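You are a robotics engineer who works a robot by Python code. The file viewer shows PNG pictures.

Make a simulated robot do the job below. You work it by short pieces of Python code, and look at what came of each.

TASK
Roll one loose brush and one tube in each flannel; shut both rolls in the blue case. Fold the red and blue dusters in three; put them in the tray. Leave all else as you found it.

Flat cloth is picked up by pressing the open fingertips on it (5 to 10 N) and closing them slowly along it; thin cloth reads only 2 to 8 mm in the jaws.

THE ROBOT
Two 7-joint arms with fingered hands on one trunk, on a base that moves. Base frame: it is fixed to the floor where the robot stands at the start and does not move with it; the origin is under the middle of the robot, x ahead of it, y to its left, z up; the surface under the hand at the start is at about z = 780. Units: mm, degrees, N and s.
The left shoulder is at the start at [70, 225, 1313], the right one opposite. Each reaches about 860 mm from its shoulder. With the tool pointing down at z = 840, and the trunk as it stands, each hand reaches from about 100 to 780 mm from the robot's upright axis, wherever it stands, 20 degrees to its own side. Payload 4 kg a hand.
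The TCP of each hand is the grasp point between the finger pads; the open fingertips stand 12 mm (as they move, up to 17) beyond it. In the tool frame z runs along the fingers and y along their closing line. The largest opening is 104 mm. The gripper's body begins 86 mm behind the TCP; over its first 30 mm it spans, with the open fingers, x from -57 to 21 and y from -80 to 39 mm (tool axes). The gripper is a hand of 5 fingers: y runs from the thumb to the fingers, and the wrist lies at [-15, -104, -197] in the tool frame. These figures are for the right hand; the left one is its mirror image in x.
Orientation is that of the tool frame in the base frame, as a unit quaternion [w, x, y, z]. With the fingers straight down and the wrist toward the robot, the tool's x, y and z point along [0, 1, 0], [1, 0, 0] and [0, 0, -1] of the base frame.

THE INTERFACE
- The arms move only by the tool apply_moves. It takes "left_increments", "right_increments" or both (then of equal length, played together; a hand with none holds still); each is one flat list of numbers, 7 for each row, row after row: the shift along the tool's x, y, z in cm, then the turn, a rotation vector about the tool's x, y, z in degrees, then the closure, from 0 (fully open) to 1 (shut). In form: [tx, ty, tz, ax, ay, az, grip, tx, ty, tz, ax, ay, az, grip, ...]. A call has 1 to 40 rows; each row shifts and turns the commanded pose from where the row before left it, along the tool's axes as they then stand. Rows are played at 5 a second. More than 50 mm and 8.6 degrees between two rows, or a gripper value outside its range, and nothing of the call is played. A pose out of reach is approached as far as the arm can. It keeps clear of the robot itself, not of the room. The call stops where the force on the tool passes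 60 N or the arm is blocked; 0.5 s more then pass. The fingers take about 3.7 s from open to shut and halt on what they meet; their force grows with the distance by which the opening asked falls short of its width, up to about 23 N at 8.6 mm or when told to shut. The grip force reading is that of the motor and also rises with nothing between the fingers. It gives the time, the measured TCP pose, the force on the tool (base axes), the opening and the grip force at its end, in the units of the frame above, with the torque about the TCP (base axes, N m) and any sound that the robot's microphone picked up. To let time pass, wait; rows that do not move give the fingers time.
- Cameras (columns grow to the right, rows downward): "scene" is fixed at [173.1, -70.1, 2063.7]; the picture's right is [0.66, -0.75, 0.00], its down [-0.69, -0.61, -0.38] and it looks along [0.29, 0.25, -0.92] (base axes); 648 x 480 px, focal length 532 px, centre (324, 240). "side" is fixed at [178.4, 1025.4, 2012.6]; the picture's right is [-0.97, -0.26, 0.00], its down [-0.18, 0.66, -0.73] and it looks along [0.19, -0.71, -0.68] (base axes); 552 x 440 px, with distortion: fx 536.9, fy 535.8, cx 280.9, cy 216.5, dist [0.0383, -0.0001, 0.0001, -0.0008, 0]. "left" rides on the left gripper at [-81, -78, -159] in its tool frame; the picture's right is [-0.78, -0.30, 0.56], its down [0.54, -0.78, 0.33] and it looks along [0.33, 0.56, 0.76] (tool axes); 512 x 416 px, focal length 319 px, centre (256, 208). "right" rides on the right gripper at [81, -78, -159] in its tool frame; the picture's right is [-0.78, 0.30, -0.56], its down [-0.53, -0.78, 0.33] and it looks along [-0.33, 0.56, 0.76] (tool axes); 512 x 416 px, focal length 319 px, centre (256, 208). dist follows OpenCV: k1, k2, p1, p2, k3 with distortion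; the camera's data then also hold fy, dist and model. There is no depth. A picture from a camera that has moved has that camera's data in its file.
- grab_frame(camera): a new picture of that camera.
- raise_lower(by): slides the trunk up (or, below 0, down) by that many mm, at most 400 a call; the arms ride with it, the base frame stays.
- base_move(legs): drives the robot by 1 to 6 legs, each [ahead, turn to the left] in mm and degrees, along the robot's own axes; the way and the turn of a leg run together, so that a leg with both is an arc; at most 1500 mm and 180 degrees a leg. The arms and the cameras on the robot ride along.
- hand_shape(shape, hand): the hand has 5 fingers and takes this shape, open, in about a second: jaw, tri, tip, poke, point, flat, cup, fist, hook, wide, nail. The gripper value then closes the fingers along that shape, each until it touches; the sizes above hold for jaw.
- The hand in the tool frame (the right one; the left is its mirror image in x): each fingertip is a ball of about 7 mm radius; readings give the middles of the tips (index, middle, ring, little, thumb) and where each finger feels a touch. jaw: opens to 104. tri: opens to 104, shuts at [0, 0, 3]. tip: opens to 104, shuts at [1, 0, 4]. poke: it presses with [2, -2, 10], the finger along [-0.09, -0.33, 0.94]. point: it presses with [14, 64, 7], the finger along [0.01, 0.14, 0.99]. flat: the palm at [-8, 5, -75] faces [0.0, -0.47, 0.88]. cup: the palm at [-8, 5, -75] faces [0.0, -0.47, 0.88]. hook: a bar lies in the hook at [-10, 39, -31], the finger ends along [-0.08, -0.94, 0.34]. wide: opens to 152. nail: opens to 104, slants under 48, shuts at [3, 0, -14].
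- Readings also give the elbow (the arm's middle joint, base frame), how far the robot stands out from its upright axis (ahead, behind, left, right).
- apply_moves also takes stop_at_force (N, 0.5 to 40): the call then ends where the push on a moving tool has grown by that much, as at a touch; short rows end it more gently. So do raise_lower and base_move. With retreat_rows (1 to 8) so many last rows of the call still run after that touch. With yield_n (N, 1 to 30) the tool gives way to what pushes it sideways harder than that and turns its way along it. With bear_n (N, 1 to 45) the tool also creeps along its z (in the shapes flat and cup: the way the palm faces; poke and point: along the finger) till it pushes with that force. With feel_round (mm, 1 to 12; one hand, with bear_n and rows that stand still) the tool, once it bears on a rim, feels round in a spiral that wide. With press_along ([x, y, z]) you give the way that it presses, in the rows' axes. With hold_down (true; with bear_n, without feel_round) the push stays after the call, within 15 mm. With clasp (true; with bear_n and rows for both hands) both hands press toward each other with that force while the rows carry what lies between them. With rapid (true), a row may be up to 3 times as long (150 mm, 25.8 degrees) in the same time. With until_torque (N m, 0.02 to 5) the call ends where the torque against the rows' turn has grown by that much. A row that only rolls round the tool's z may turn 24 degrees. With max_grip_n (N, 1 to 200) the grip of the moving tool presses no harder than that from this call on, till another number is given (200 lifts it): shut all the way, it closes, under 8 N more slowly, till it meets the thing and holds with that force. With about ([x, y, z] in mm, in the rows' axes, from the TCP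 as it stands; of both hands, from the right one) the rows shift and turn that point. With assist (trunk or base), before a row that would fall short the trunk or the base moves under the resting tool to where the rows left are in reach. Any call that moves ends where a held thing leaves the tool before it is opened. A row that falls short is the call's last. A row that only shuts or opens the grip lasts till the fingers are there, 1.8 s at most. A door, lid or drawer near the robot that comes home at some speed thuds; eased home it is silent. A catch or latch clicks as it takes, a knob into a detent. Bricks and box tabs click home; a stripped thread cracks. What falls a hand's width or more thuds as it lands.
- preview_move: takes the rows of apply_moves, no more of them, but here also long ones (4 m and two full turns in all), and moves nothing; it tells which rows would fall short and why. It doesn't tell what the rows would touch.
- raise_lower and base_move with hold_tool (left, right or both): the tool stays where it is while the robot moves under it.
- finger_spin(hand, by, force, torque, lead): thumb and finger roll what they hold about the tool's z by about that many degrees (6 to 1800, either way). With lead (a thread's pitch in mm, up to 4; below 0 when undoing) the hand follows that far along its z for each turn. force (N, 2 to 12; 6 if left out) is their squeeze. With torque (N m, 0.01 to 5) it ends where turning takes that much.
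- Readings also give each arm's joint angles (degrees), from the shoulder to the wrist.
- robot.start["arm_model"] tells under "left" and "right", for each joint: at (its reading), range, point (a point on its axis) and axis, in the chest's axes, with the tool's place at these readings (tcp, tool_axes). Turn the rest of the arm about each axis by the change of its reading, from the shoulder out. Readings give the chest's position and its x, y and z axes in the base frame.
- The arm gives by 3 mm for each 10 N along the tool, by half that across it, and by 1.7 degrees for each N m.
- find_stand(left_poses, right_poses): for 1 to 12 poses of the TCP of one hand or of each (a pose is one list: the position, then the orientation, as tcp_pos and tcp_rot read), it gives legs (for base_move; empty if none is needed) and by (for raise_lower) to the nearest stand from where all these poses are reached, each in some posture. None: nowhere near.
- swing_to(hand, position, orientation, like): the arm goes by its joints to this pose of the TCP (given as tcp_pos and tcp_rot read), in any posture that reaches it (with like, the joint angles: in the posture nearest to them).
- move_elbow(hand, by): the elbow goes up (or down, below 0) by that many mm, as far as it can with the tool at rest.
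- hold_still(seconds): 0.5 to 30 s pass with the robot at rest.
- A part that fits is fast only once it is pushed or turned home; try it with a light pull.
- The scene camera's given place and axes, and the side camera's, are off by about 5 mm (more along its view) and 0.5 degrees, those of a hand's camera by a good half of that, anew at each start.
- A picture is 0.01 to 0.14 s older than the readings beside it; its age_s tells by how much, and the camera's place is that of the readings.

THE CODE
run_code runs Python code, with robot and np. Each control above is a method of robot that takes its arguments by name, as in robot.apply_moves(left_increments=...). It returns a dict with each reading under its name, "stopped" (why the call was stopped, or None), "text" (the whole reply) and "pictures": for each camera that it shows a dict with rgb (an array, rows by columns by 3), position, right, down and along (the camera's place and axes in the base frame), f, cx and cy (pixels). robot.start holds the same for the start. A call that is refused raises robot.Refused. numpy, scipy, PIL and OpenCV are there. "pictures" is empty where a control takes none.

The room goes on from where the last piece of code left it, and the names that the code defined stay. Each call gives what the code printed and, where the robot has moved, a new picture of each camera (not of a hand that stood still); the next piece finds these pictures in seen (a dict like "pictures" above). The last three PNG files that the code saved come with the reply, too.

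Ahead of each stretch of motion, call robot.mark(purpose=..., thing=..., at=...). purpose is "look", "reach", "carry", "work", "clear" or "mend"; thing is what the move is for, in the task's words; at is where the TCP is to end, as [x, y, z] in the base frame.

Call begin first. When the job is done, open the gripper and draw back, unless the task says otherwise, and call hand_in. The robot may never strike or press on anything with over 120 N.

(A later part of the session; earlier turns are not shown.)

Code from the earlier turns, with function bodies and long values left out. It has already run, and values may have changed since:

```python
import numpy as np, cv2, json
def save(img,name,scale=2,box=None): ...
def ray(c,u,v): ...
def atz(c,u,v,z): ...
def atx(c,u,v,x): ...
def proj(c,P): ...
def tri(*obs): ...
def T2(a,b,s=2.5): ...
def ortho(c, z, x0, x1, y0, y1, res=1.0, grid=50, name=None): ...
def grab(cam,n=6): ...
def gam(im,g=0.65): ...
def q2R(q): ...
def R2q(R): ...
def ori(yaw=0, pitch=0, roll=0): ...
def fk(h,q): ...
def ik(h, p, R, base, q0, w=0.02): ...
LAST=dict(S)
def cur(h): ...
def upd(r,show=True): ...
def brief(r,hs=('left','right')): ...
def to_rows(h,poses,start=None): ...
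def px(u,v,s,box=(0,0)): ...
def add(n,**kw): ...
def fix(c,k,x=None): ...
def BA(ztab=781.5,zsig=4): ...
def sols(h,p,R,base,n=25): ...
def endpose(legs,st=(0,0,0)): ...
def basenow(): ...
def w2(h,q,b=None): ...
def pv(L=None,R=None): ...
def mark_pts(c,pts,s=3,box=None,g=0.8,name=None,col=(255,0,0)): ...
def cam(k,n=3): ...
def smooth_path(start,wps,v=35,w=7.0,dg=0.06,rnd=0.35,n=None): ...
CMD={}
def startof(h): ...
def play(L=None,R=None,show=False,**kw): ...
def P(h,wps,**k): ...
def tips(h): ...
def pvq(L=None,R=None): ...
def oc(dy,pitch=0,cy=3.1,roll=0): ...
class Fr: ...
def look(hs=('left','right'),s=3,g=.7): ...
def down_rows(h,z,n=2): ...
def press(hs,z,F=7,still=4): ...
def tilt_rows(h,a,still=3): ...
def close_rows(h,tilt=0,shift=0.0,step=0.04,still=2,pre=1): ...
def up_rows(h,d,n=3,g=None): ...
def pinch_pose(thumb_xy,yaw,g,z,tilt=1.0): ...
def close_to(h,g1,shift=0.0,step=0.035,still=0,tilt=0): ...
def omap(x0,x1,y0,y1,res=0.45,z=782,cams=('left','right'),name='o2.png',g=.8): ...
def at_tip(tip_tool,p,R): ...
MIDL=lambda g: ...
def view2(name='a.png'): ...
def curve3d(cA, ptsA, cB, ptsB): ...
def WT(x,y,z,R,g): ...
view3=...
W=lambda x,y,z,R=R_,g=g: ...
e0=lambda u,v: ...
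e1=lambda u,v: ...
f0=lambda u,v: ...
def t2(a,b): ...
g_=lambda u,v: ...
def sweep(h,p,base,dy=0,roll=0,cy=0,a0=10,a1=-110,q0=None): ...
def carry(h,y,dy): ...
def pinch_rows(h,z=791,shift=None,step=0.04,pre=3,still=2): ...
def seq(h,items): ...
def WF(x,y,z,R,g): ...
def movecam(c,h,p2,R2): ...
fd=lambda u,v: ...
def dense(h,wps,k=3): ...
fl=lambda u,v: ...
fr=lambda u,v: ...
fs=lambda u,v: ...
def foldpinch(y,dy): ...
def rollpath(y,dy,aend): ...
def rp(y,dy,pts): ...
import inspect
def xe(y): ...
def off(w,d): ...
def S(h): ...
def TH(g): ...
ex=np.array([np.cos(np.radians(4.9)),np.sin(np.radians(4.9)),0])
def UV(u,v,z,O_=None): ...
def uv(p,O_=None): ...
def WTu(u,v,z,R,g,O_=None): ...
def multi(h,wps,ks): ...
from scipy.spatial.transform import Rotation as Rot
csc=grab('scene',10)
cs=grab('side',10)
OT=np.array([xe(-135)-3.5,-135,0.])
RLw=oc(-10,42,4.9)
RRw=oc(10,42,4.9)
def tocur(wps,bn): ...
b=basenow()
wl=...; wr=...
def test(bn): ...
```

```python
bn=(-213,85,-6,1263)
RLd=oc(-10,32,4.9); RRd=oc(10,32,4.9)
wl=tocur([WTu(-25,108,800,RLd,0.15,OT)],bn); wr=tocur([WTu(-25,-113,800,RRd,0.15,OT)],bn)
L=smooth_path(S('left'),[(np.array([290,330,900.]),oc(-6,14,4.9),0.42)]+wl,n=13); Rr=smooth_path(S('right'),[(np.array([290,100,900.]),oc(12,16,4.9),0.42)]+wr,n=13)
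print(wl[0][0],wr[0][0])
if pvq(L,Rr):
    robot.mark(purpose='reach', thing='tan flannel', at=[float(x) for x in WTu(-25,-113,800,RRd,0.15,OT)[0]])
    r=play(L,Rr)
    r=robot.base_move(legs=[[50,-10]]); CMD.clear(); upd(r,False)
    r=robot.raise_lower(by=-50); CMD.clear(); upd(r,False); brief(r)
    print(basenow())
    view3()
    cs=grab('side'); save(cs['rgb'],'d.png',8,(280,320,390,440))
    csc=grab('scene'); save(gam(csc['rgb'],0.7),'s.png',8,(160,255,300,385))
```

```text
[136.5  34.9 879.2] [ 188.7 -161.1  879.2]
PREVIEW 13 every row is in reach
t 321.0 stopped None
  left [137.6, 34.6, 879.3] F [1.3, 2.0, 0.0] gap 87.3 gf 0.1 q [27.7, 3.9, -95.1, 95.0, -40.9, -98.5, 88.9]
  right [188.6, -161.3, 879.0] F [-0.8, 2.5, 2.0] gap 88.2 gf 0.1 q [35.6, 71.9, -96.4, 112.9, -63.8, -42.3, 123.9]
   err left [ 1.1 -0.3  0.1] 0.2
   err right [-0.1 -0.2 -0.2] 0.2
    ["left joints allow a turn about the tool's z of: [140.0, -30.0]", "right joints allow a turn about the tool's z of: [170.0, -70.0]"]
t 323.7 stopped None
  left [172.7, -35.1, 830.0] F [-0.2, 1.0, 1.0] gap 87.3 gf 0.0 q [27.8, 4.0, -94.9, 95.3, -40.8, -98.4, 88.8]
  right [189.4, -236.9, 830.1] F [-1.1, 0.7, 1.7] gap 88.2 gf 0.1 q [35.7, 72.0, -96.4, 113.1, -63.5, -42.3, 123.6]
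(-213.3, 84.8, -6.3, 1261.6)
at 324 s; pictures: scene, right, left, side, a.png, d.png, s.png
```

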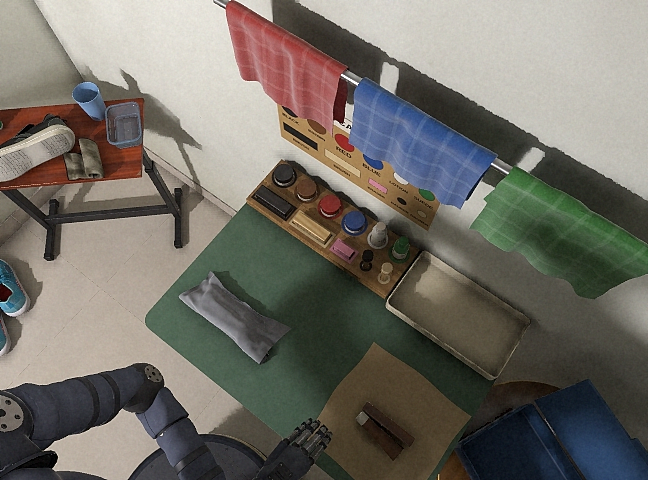

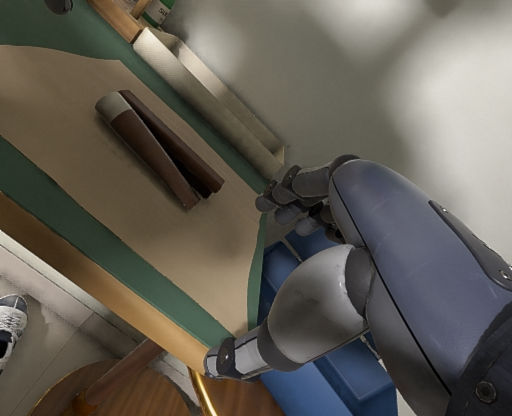

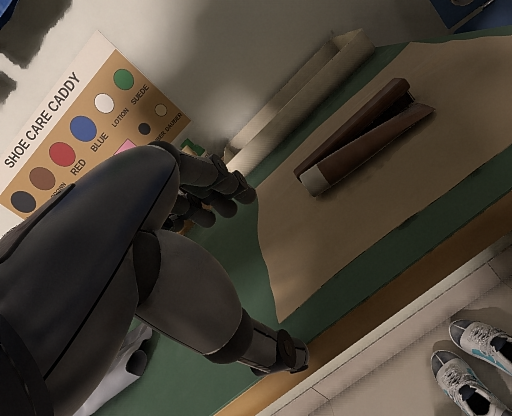

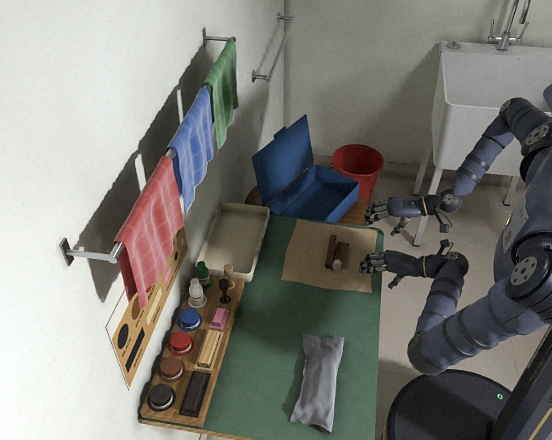

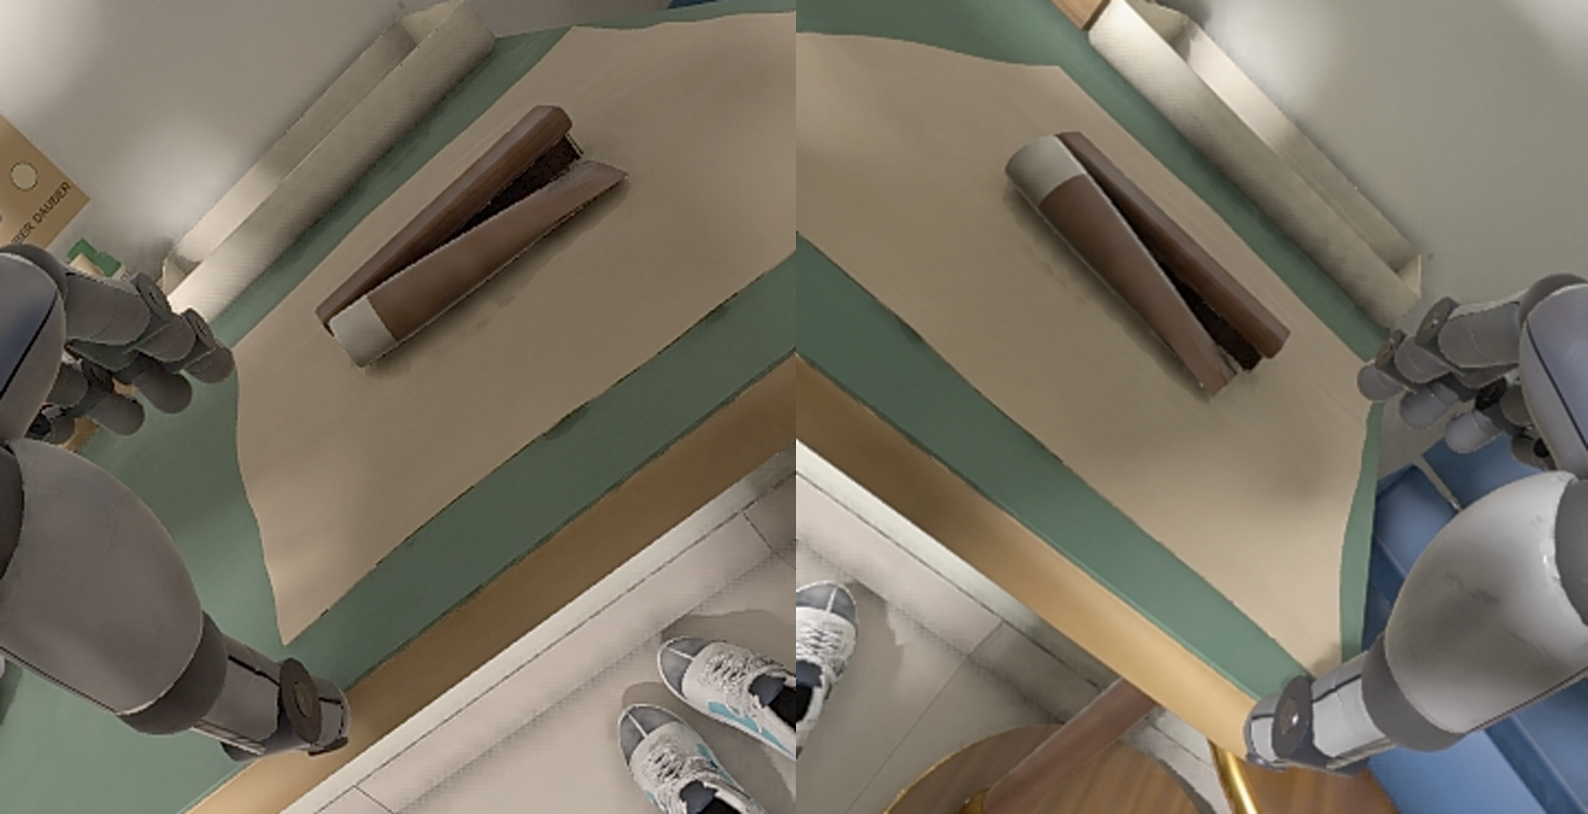

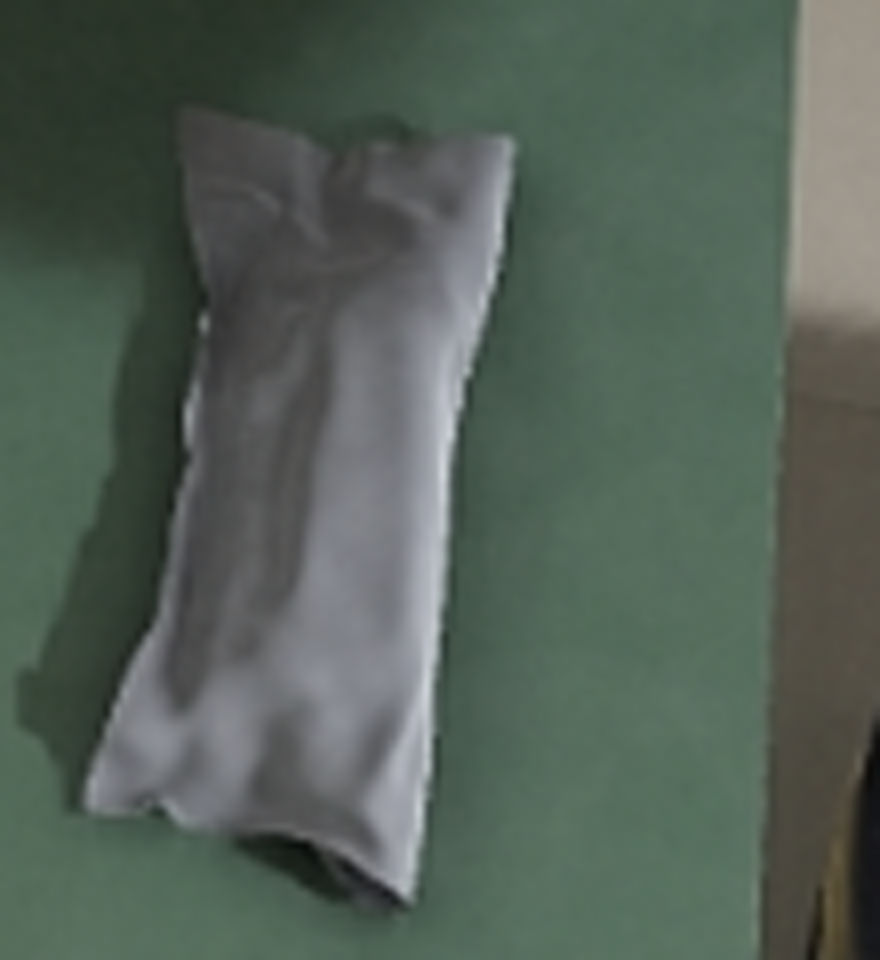

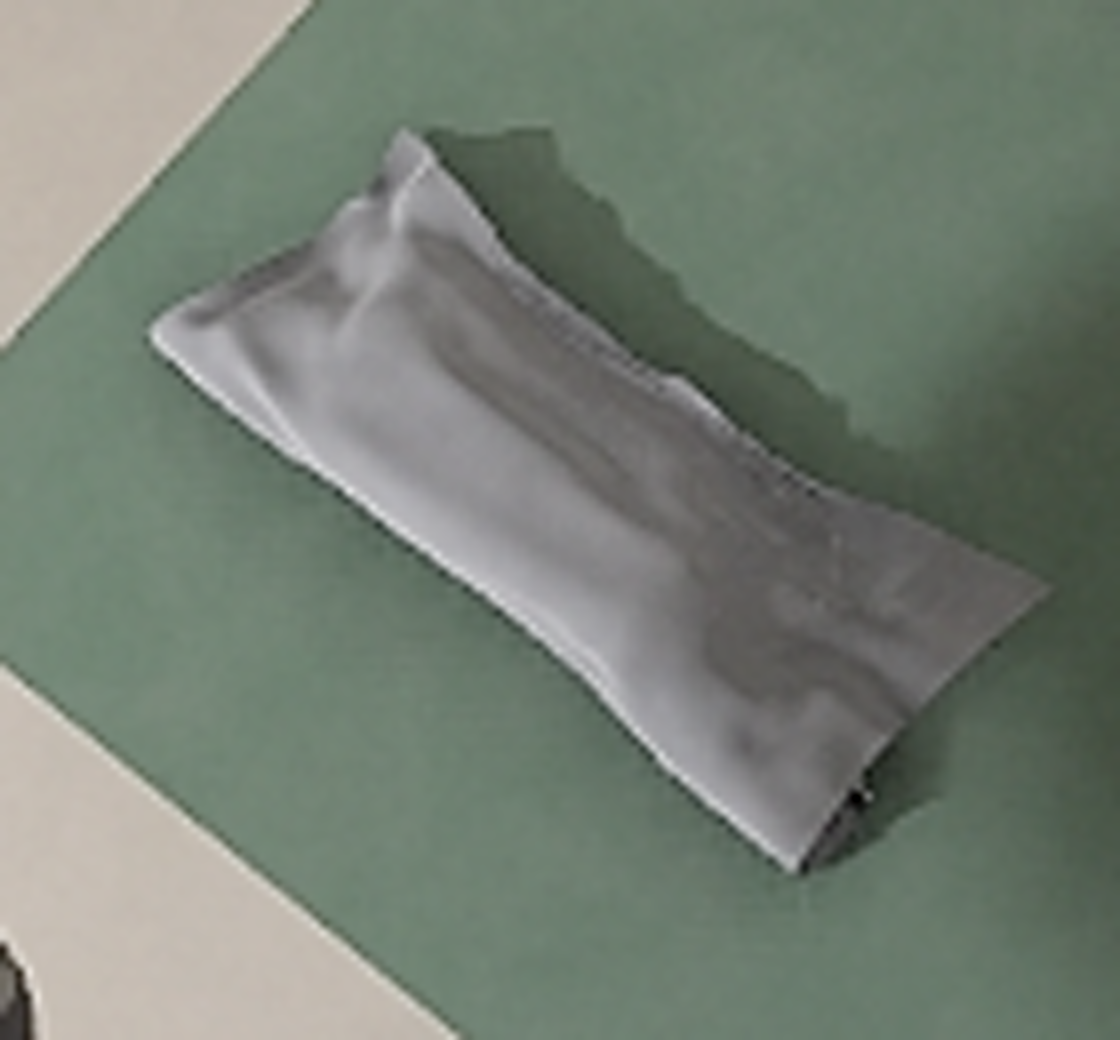

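```python
cr=grab('right'); cl=grab('left')
print([uv(t,OT).tolist() for t in tips('left')]); print([uv(t,OT).tolist() for t in tips('right')])
for nm,c,pts in (('l cloth',cl,[(278,322),(350,262),(430,202),(505,152)]),('r cloth',cr,[(2,136),(70,194),(150,264),(230,333),(248,322)])):
    print(nm,[uv(atz(c,u,v,781),OT).tolist() for u,v in pts])
for nm,c,pts in (('l table',cl,[(225,405),(330,327),(500,198)]),('r table',cr,[(2,194),(100,266),(205,346)])):
    print(nm,[uv(atz(c,u,v,779),OT).tolist() for u,v in pts])
print(LAST['left_elbow'],LAST['right_elbow'])
```

```text
[[62.0, 84.0, 852.0], [65.0, 100.0, 854.0], [66.0, 117.0, 859.0], [59.0, 131.0, 874.0], [-23.0, 109.0, 800.0]]
[[61.0, -90.0, 853.0], [64.0, -106.0, 854.0], [64.0, -122.0, 859.0], [58.0, -138.0, 873.0], [-25.0, -112.0, 800.0]]
l cloth [[29.0, 128.0, 781.0], [31.0, 62.0, 781.0], [28.0, 1.0, 781.0], [21.0, -44.0, 781.0]]
r cloth [[31.0, 51.0, 781.0], [28.0, 3.0, 781.0], [23.0, -61.0, 781.0], [19.0, -132.0, 781.0], [40.0, -146.0, 781.0]]
l table [[-0.0, 183.0, 779.0], [-1.0, 93.0, 779.0], [-1.0, -20.0, 779.0]]
r table [[-2.0, 21.0, 779.0], [-1.0, -39.0, 779.0], [-2.0, -117.0, 779.0]]
[33.0, 288.0, 968.0] [-133.0, -460.0, 1162.0]
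at 324 s; pictures: none, as the robot has not moved
```

```python
wl=[WTu(-16,108,760,RLd,0.15,OT),WTu(-15,108,738,RLd,0.15,OT)]; wr=[WTu(-16,-113,760,RRd,0.15,OT),WTu(-15,-113,737.5,RRd,0.15,OT)]
L=multi('left',wl,[2,3]); Rr=multi('right',wr,[2,3])
robot.mark(purpose='reach', thing='tan flannel', at=[float(x) for x in wr[-1][0]])
r=play(L,Rr)
pa=[0,-np.sin(np.radians(32)),np.cos(np.radians(32))]
L=[wl[-1]]*4+[WTu(-15-52*i/8,108,738,RLd,0.15,OT) for i in range(1,9)]
Rr=[wr[-1]]*4+[WTu(-15-43*i/8,-113,737.5,RRd,0.15,OT) for i in range(1,9)]
robot.mark(purpose='work', thing='tan flannel', at=[float(x) for x in Rr[-1][0]])
r=play(L,Rr,bear_n=6,press_along=pa)
print([uv(t,OT).tolist() for t in tips('left')]); print([uv(t,OT).tolist() for t in tips('right')])
view3()
```

```text
t 325.1 stopped None
  left [182.1, -33.8, 767.0] F [1.4, 2.4, 0.1] gap 87.3 gf 0.1 q [25.6, 2.7, -96.2, 82.5, -42.1, -90.8, 97.4]
  right [198.9, -236.8, 766.4] F [-0.5, -0.1, 2.8] gap 88.2 gf 0.1 q [31.7, 63.0, -96.1, 99.4, -70.9, -43.4, 131.7]
   err left [ 0.2  0.3 -0.3] 0.2
   err right [-0.3 -0.6 -0.4] 0.2
    ["left joints allow a turn about the tool's z of: [130.0, -20.0]", "right joints allow a turn about the tool's z of: [220.0, -90.0]"]
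t 328.0 stopped None
  left [134.3, -37.9, 760.2] F [7.8, 3.1, 9.5] gap 87.6 gf 0.1 q [20.4, 0.9, -98.6, 81.6, -47.6, -94.6, 99.0]
  right [158.8, -239.3, 762.1] F [3.7, 0.8, 7.3] gap 89.0 gf 0.0 q [27.1, 65.3, -97.0, 101.4, -75.8, -48.2, 133.9]
   err left [ 4.2  0.6 -7.1] 1.1
   err right [ 2.4  0.6 -4.7] 0.6
    ['left_touch: [[-6.3, 48.5, 9.9], -, -, -, -]', "left joints allow a turn about the tool's z of: [140.0, -20.0]", "right joints allow a turn about the tool's z of: [220.0, -90.0]"]
[[24.0, 84.0, 786.0], [26.0, 101.0, 786.0], [26.0, 118.0, 790.0], [20.0, 132.0, 805.0], [-61.0, 108.0, 729.0]]
[[32.0, -89.0, 786.0], [33.0, -106.0, 787.0], [33.0, -122.0, 791.0], [27.0, -138.0, 805.0], [-55.0, -113.0, 731.0]]
at 328 s; pictures: scene, right, left, side, a.png
```

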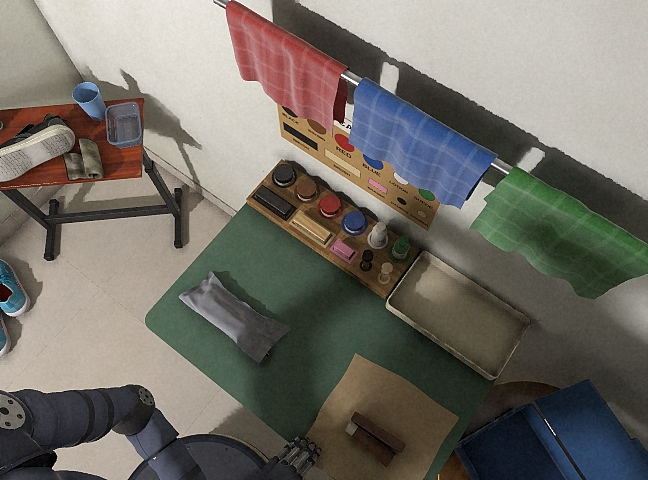

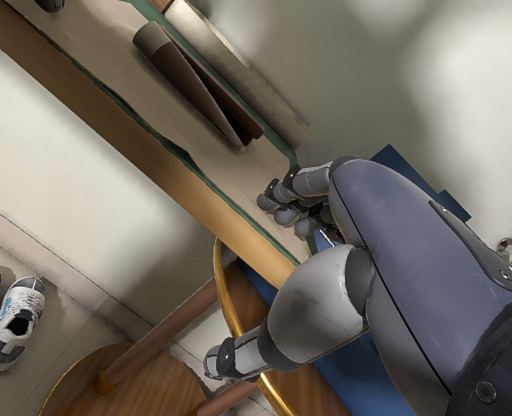

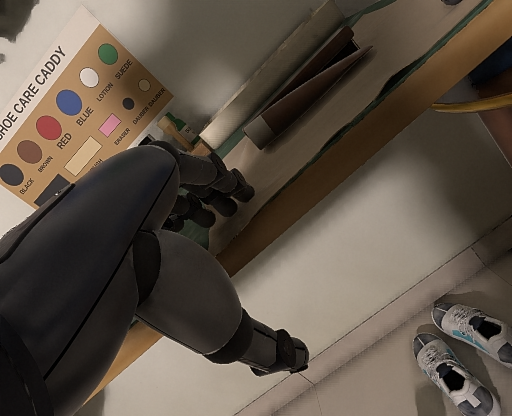

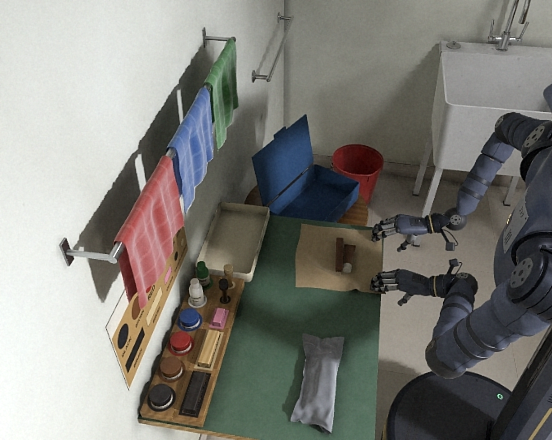

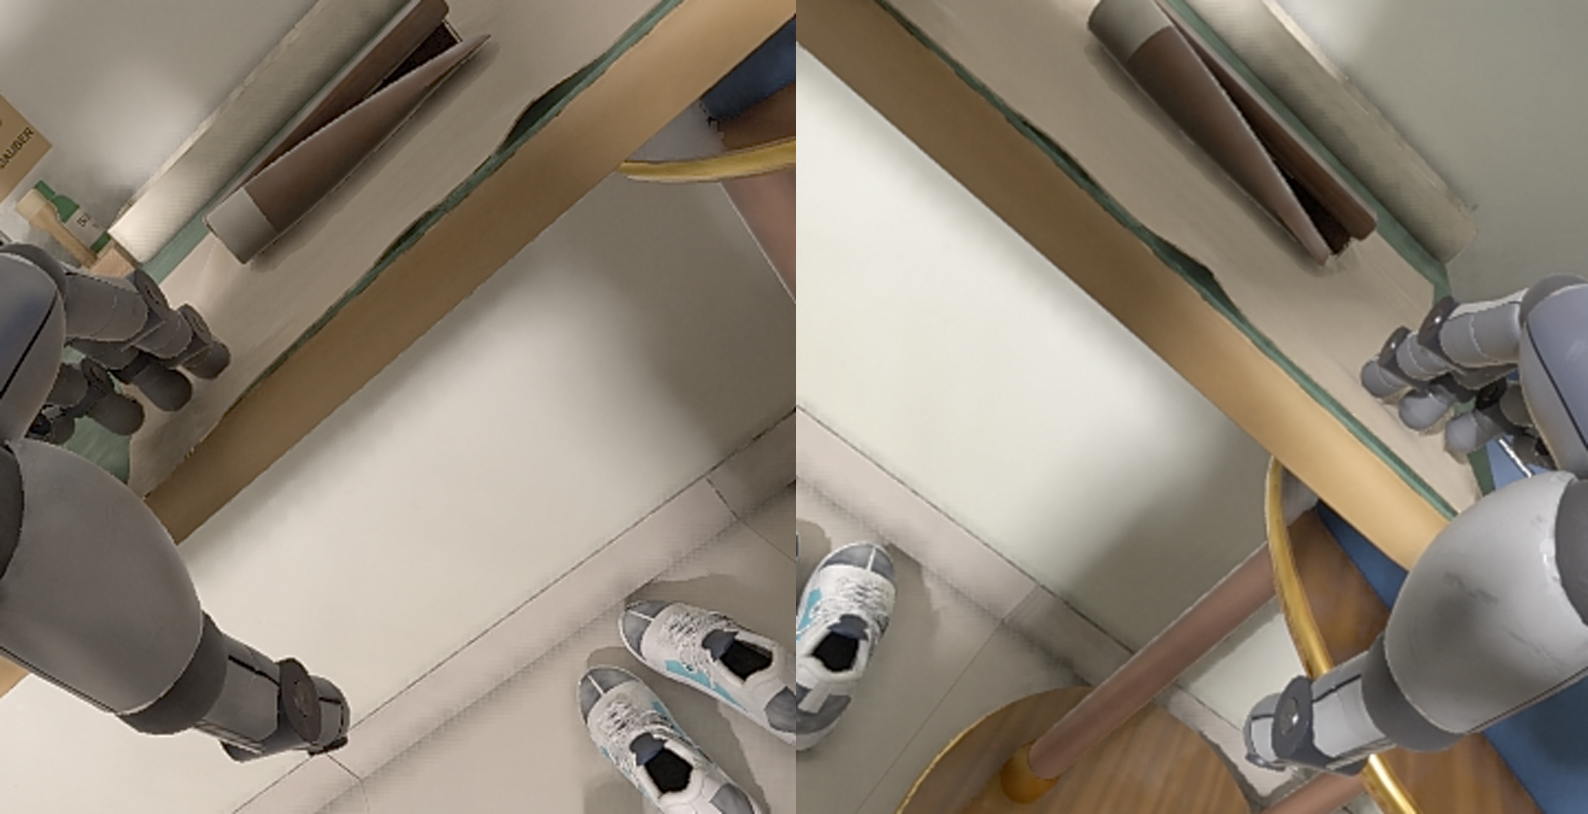

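```python
cr=grab('right'); cl=grab('left')
print([uv(atz(cl,u,v,782),OT).tolist() for u,v in [(225,252),(255,217),(320,162)]],[uv(atz(cr,u,v,782),OT).tolist() for u,v in [(220,190),(260,222),(298,259)]])
L=[WTu(-67-19*i/5,108,738,RLd,0.15,OT) for i in range(0,6)]
Rr=[WTu(-58-25*i/5,-113,737.5,RRd,0.15,OT) for i in range(0,6)]
r=play(L,Rr,bear_n=6,press_along=pa)
print([uv(t,OT).tolist() for t in tips('left')]); print([uv(t,OT).tolist() for t in tips('right')])
view3()
cs=grab('side'); save(gam(cs['rgb'],0.8),'d.png',8,(290,205,410,305))
```

```text
[[-23.0, 107.0, 782.0], [-13.0, 82.0, 782.0], [-18.0, 33.0, 782.0]] [[-5.0, -59.0, 782.0], [0.0, -91.0, 782.0], [-3.0, -125.0, 782.0]]
t 329.9 stopped None
  left [109.8, -40.0, 763.1] F [5.6, 0.1, 5.9] gap 87.9 gf 0.0 q [18.5, 0.5, -99.3, 83.6, -48.3, -96.6, 97.2]
  right [131.1, -243.0, 763.8] F [3.4, 1.9, 5.1] gap 89.0 gf 0.1 q [24.7, 67.8, -97.7, 103.9, -77.5, -50.0, 134.5]
   err left [-1.3  0.2 -4.2] 0.5
   err right [-0.4 -1.  -3. ] 0.3
    ['left_touch: [[-7.3, 48.1, 10.3], -, -, -, -]', "left joints allow a turn about the tool's z of: [150.0, -20.0]", "right joints allow a turn about the tool's z of: [220.0, -90.0]"]
[[-1.0, 84.0, 786.0], [1.0, 100.0, 787.0], [3.0, 117.0, 792.0], [-4.0, 132.0, 807.0], [-87.0, 109.0, 733.0]]
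[[3.0, -90.0, 787.0], [5.0, -107.0, 788.0], [5.0, -124.0, 792.0], [-1.0, -139.0, 807.0], [-84.0, -114.0, 734.0]]
at 331 s; pictures: scene, right, left, side, a.png, d.png
```

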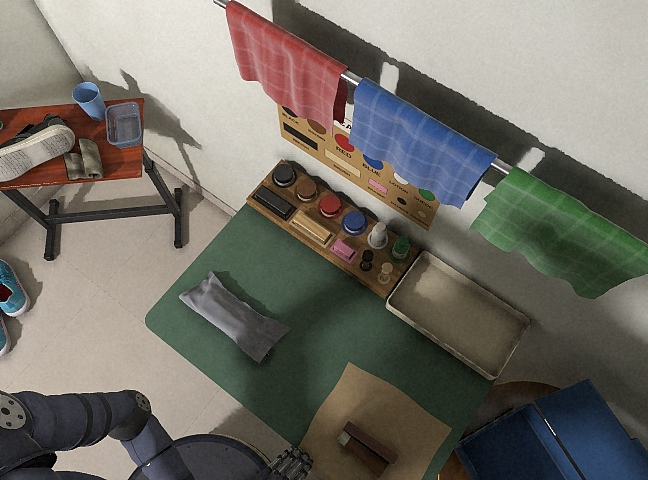

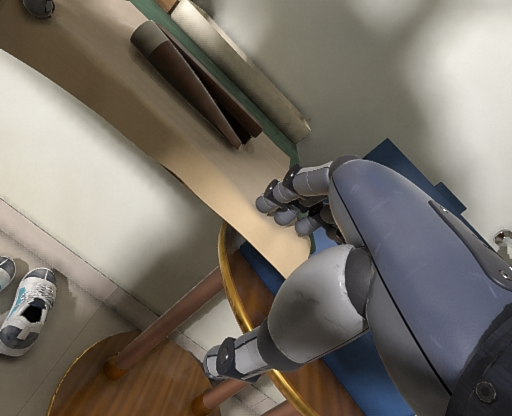

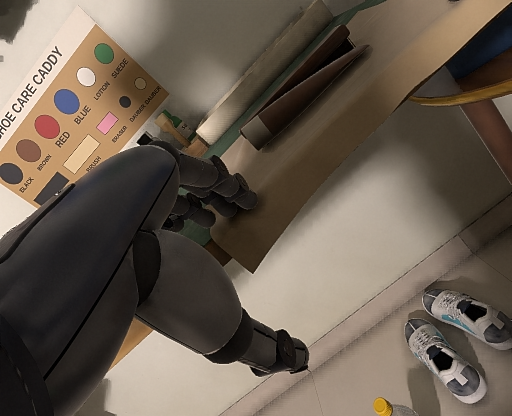

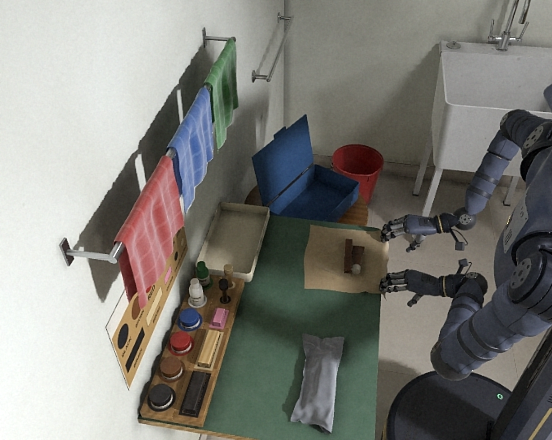

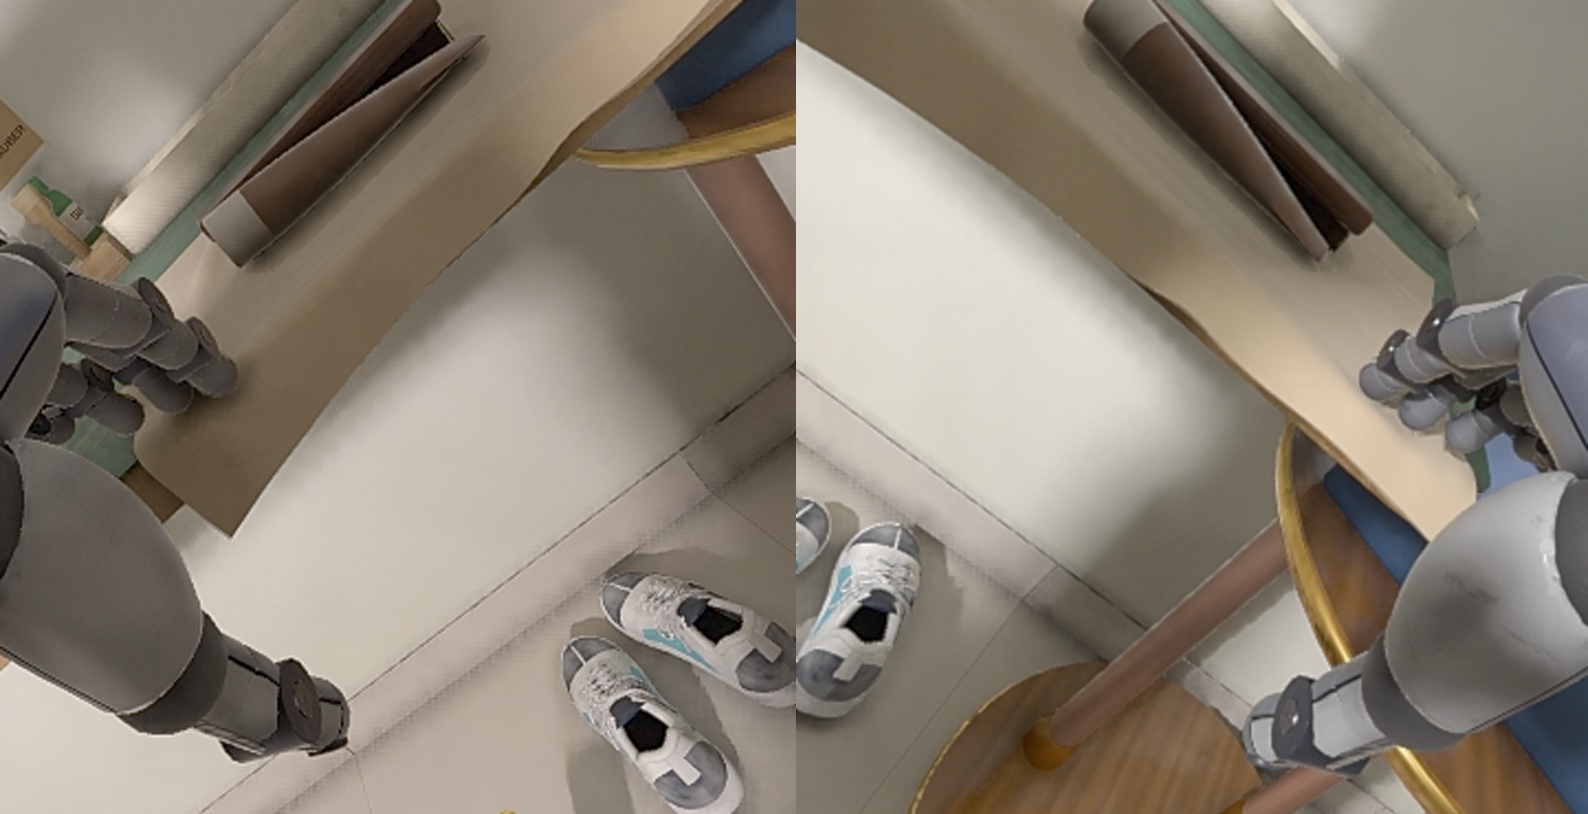

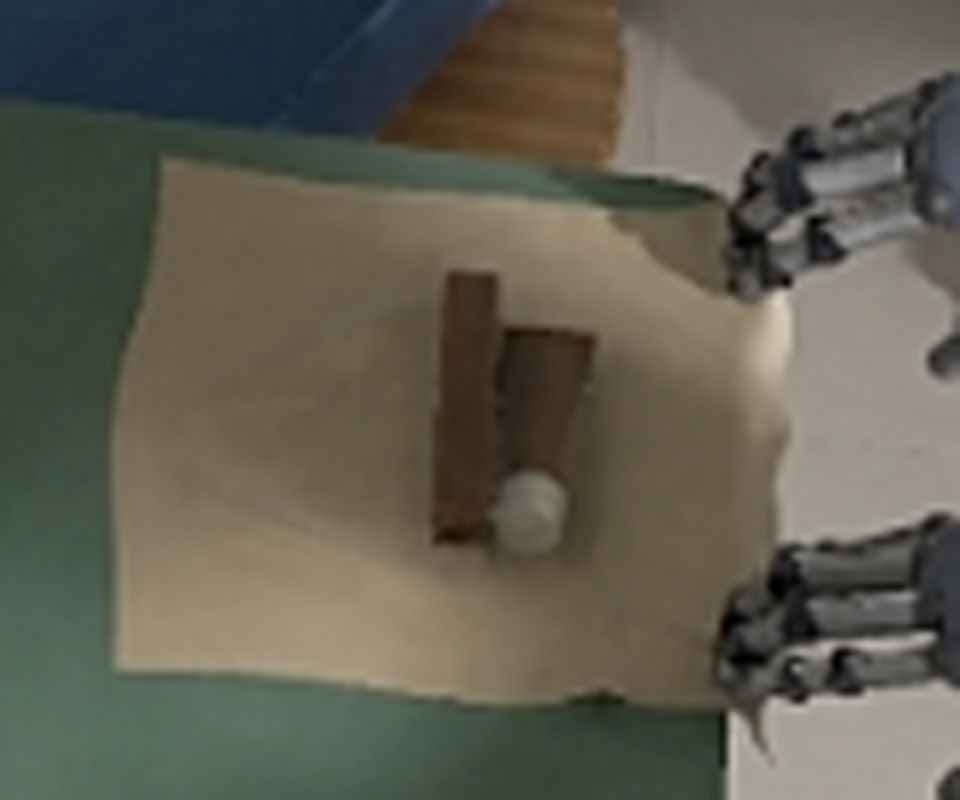

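```python
cr=grab('right'); cl=grab('left')
p,_=tri((cl,252,273),(cs,290+770/8,205+762/8)); print('left corner',uv(p,OT),_)
pl=[(252,273),(285,230),(325,185),(390,117),(450,62),(505,10)]
pr=[(2,50),(60,86),(130,140),(175,174),(230,222),(285,278)]
for q,e in curve3d(cl,pl,cr,pr): print(uv(q,OT),e)
for u_ in (-15,-22,-30):
    def atu(c,u,v,u0,O_=OT):
        o=np.array(c['position']); d=atz(c,u,v,700)-o; t=(u0-(o-O_)@ex)/(d@ex); return o+t*d
    print(u_,[uv(atu(cl,u,v,u_),OT).tolist() for u,v in pl[:3]],[uv(atu(cr,u,v,u_),OT).tolist() for u,v in pr[3:]])
```

```text
left corner [-19. 119. 747.] [0.3, 0.3]
[-305.   -7.  900.] [0.0, 0.0]
[ 15.  88. 737.] [0.0, 0.0]
[-49.  40. 773.] [0.0, 0.0]
[-110.   10.  804.] [0.0, 0.0]
[ 104. -116.  709.] [0.0, 0.0]
[  -0. -105.  756.] [0.0, 0.0]
-15 [[-15.0, 122.0, 744.0], [-15.0, 81.0, 752.0], [-15.0, 41.0, 757.0]] [[-15.0, -35.0, 765.0], [-15.0, -82.0, 765.0], [-15.0, -139.0, 760.0]]
-22 [[-22.0, 118.0, 748.0], [-22.0, 80.0, 756.0], [-22.0, 41.0, 761.0]] [[-22.0, -36.0, 768.0], [-22.0, -81.0, 768.0], [-22.0, -135.0, 764.0]]
-30 [[-30.0, 115.0, 752.0], [-30.0, 78.0, 760.0], [-30.0, 40.0, 764.0]] [[-30.0, -36.0, 772.0], [-30.0, -79.0, 772.0], [-30.0, -131.0, 768.0]]
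at 331 s; pictures: none, as the robot has not moved
```

```python
robot.mark(purpose='reach', thing='corners of the tan flannel', at=[float(x) for x in WTu(-10,-113,745,RRw,0.27,OT)[0]])
r=play([WTu(-86,108,746,RLd,0.15,OT),WTu(-86,108,754,RLd,0.15,OT)],[WTu(-83,-113,746,RRd,0.15,OT),WTu(-83,-113,754,RRd,0.15,OT)])
CMD.clear()
wl=[WTu(-52,104,732,RLw,0.13,OT),WTu(-10.5,104,730,RLw,0.12,OT)]
wr=[WTu(-52,-113,745,RRw,0.24,OT),WTu(-10.5,-113,744,RRw,0.25,OT)]
L=multi('left',wl,[3,3]); Rr=multi('right',wr,[3,3])
if pvq(L,Rr):
    r=play(L,Rr)
print([uv(t,OT).tolist() for t in tips('left')]); print([uv(t,OT).tolist() for t in tips('right')])
view3()
```

```text
t 331.9 stopped None
  left [109.2, -40.0, 780.4] F [1.5, 0.5, -0.5] gap 87.6 gf 0.0 q [18.8, 0.9, -98.6, 87.3, -48.1, -98.6, 94.3]
  right [130.0, -242.7, 780.8] F [-0.4, 0.8, 0.2] gap 88.7 gf 0.0 q [25.1, 70.3, -97.1, 107.7, -76.4, -49.4, 132.3]
   err left [-1.9  0.2 -2.9] 0.7
   err right [-1.5 -0.7 -2.5] 0.3
    ["left joints allow a turn about the tool's z of: [160.0, -20.0]", "right joints allow a turn about the tool's z of: [210.0, -80.0]"]
PREVIEW 6 every row is in reach
t 333.8 stopped None
  left [182.2, -38.3, 767.1] F [1.6, 0.8, -1.0] gap 89.6 gf 0.1 q [23.4, -0.5, -98.8, 74.1, -52.5, -93.1, 101.9]
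  right [194.0, -237.4, 776.5] F [-3.0, 0.8, 1.8] gap 79.2 gf 0.0 q [26.2, 61.8, -94.0, 96.2, -83.4, -53.2, 139.1]
   err left [ 0.   0.1 -0.1] 0.2
   err right [-0.3  0.2 -0.3] 0.2
    ["left joints allow a turn about the tool's z of: [150.0, -10.0]", "right joints allow a turn about the tool's z of: [220.0, -100.0]"]
[[68.0, 80.0, 799.0], [70.0, 96.0, 800.0], [70.0, 112.0, 805.0], [60.0, 129.0, 820.0], [-10.0, 105.0, 730.0]]
[[58.0, -91.0, 803.0], [59.0, -108.0, 804.0], [60.0, -124.0, 810.0], [51.0, -139.0, 821.0], [-10.0, -113.0, 744.0]]
at 334 s; pictures: scene, right, left, side, a.png
```

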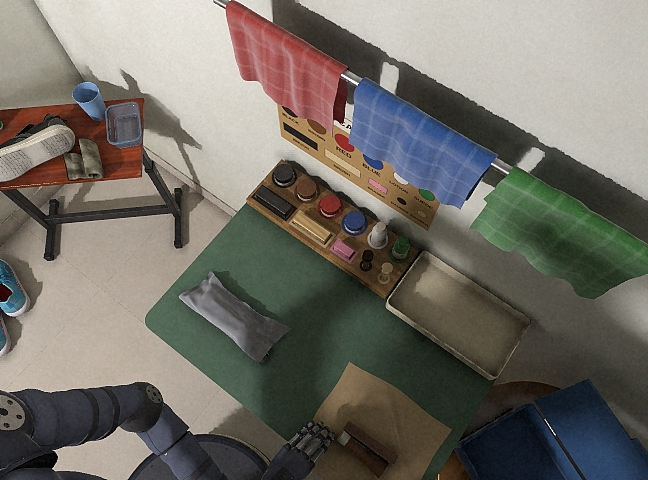

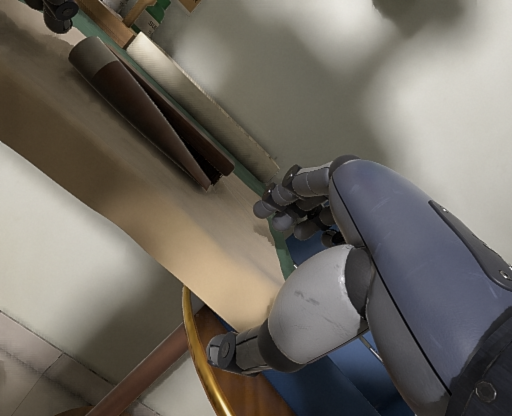

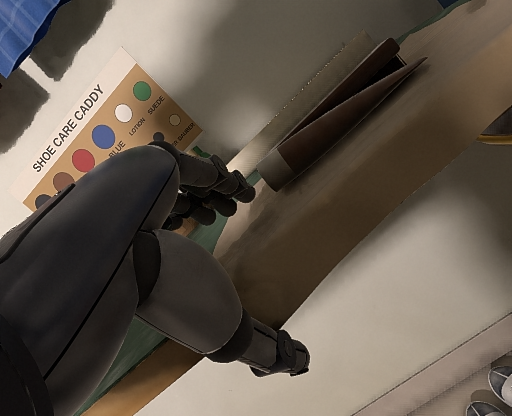

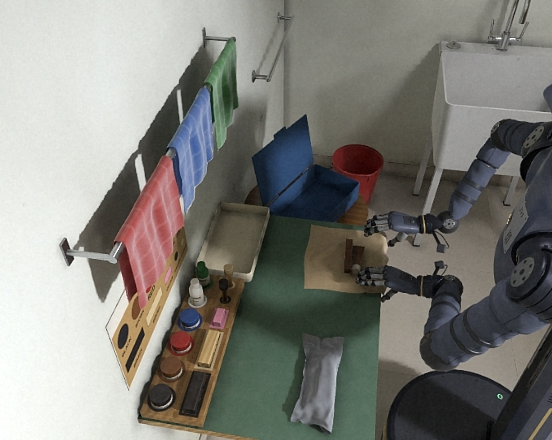

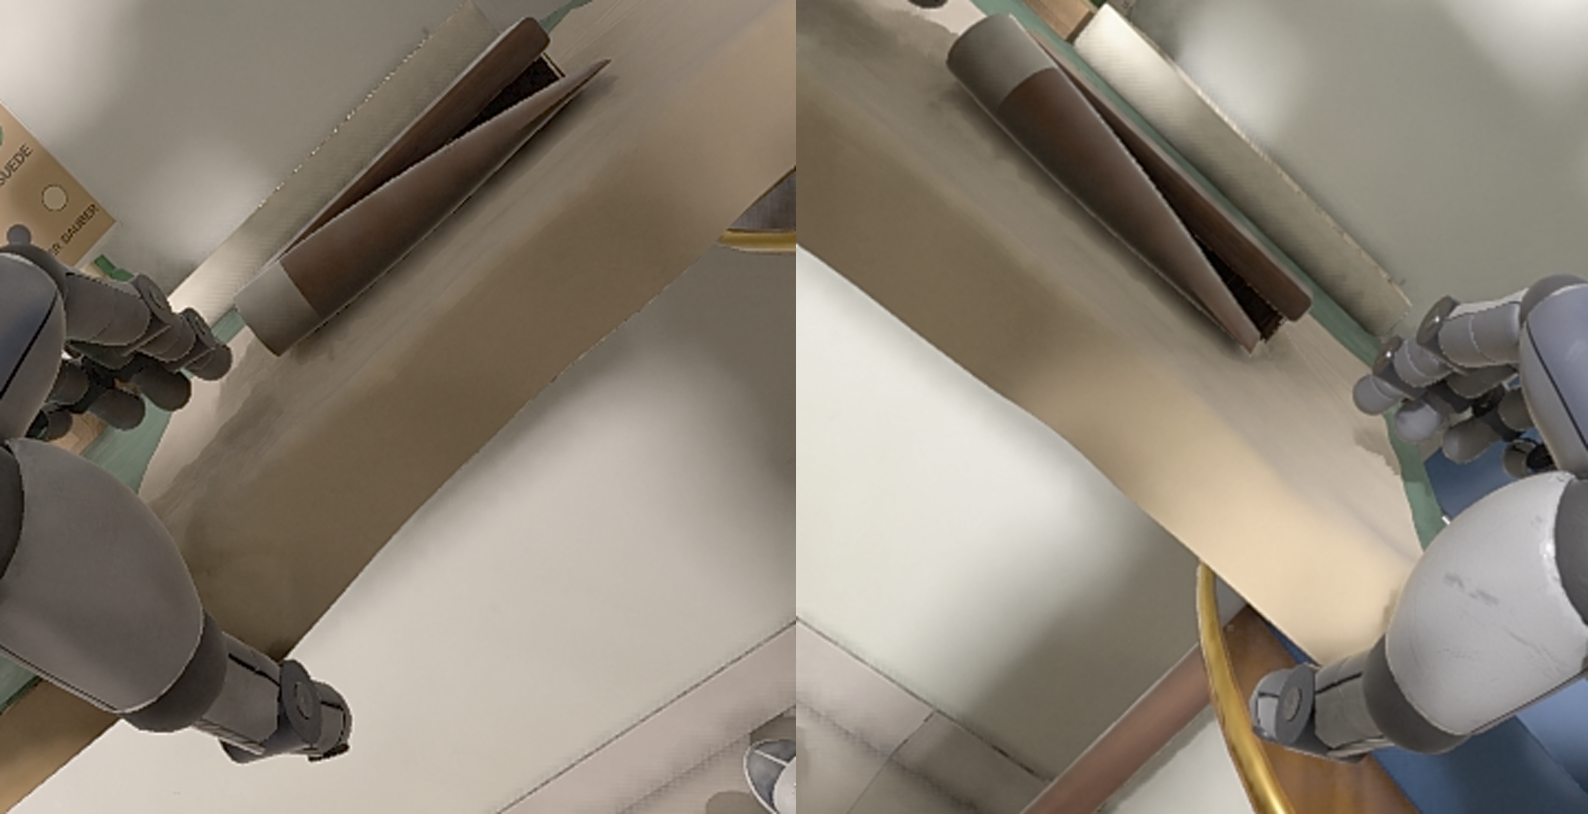

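```python
n=18; L=[];Rr=[]
for i in range(1,n+1):
    f=min(1,i/16); fz=min(1,i/11)
    zl=730+(786-730)*fz; zr=744+(786-744)*fz
    L.append(WTu(np.interp(zl,[730,750,768,786],[-10.5,-11,-17,-20]),104,zl,RLw,0.12+0.88*f,OT))
    Rr.append(WTu(np.interp(zr,[744,765,786],[-10.5,-11,-13.5]),-113,zr,RRw,0.25+0.75*f,OT))
robot.mark(purpose='work', thing='corners of the tan flannel', at=[float(x) for x in Rr[-1][0]])
r=play(L,Rr,max_grip_n=200)
print([uv(t,OT).tolist() for t in tips('left')]); print([uv(t,OT).tolist() for t in tips('right')])
view3()
csc=grab('scene',10); cs=grab('side',10)
save(gam(cs['rgb'],0.8),'d.png',8,(290,205,410,305))
```

```text
t 337.9 stopped None
  left [138.5, -34.1, 793.4] F [-1.6, 2.1, -0.4] gap 0.0 gf 22.9 q [19.1, 1.2, -98.5, 82.9, -57.7, -98.0, 95.8]
  right [163.3, -247.0, 792.8] F [0.1, 0.5, 1.5] gap 0.0 gf 20.2 q [23.8, 66.8, -94.4, 101.5, -85.1, -55.6, 139.0]
   err left [-0.2  0.   0.3] 0.2
   err right [-0.1 -0.  -0.3] 0.2
    ['left_mean force: [0.76, 1.1, -0.33]', 'right_mean force: [0.24, 0.44, 1.71]', "left joints allow a turn about the tool's z of: [180.0, -20.0]", "right joints allow a turn about the tool's z of: [230.0, -100.0]"]
[[-13.0, 95.0, 791.0], [-9.0, 112.0, 793.0], [-12.0, 131.0, 796.0], [-18.0, 145.0, 808.0], [-17.0, 104.0, 787.0]]
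[[-4.0, -105.0, 791.0], [-3.0, -123.0, 791.0], [-6.0, -140.0, 797.0], [-10.0, -154.0, 809.0], [-12.0, -112.0, 784.0]]
at 339 s; pictures: scene, right, left, side, a.png, d.png
```

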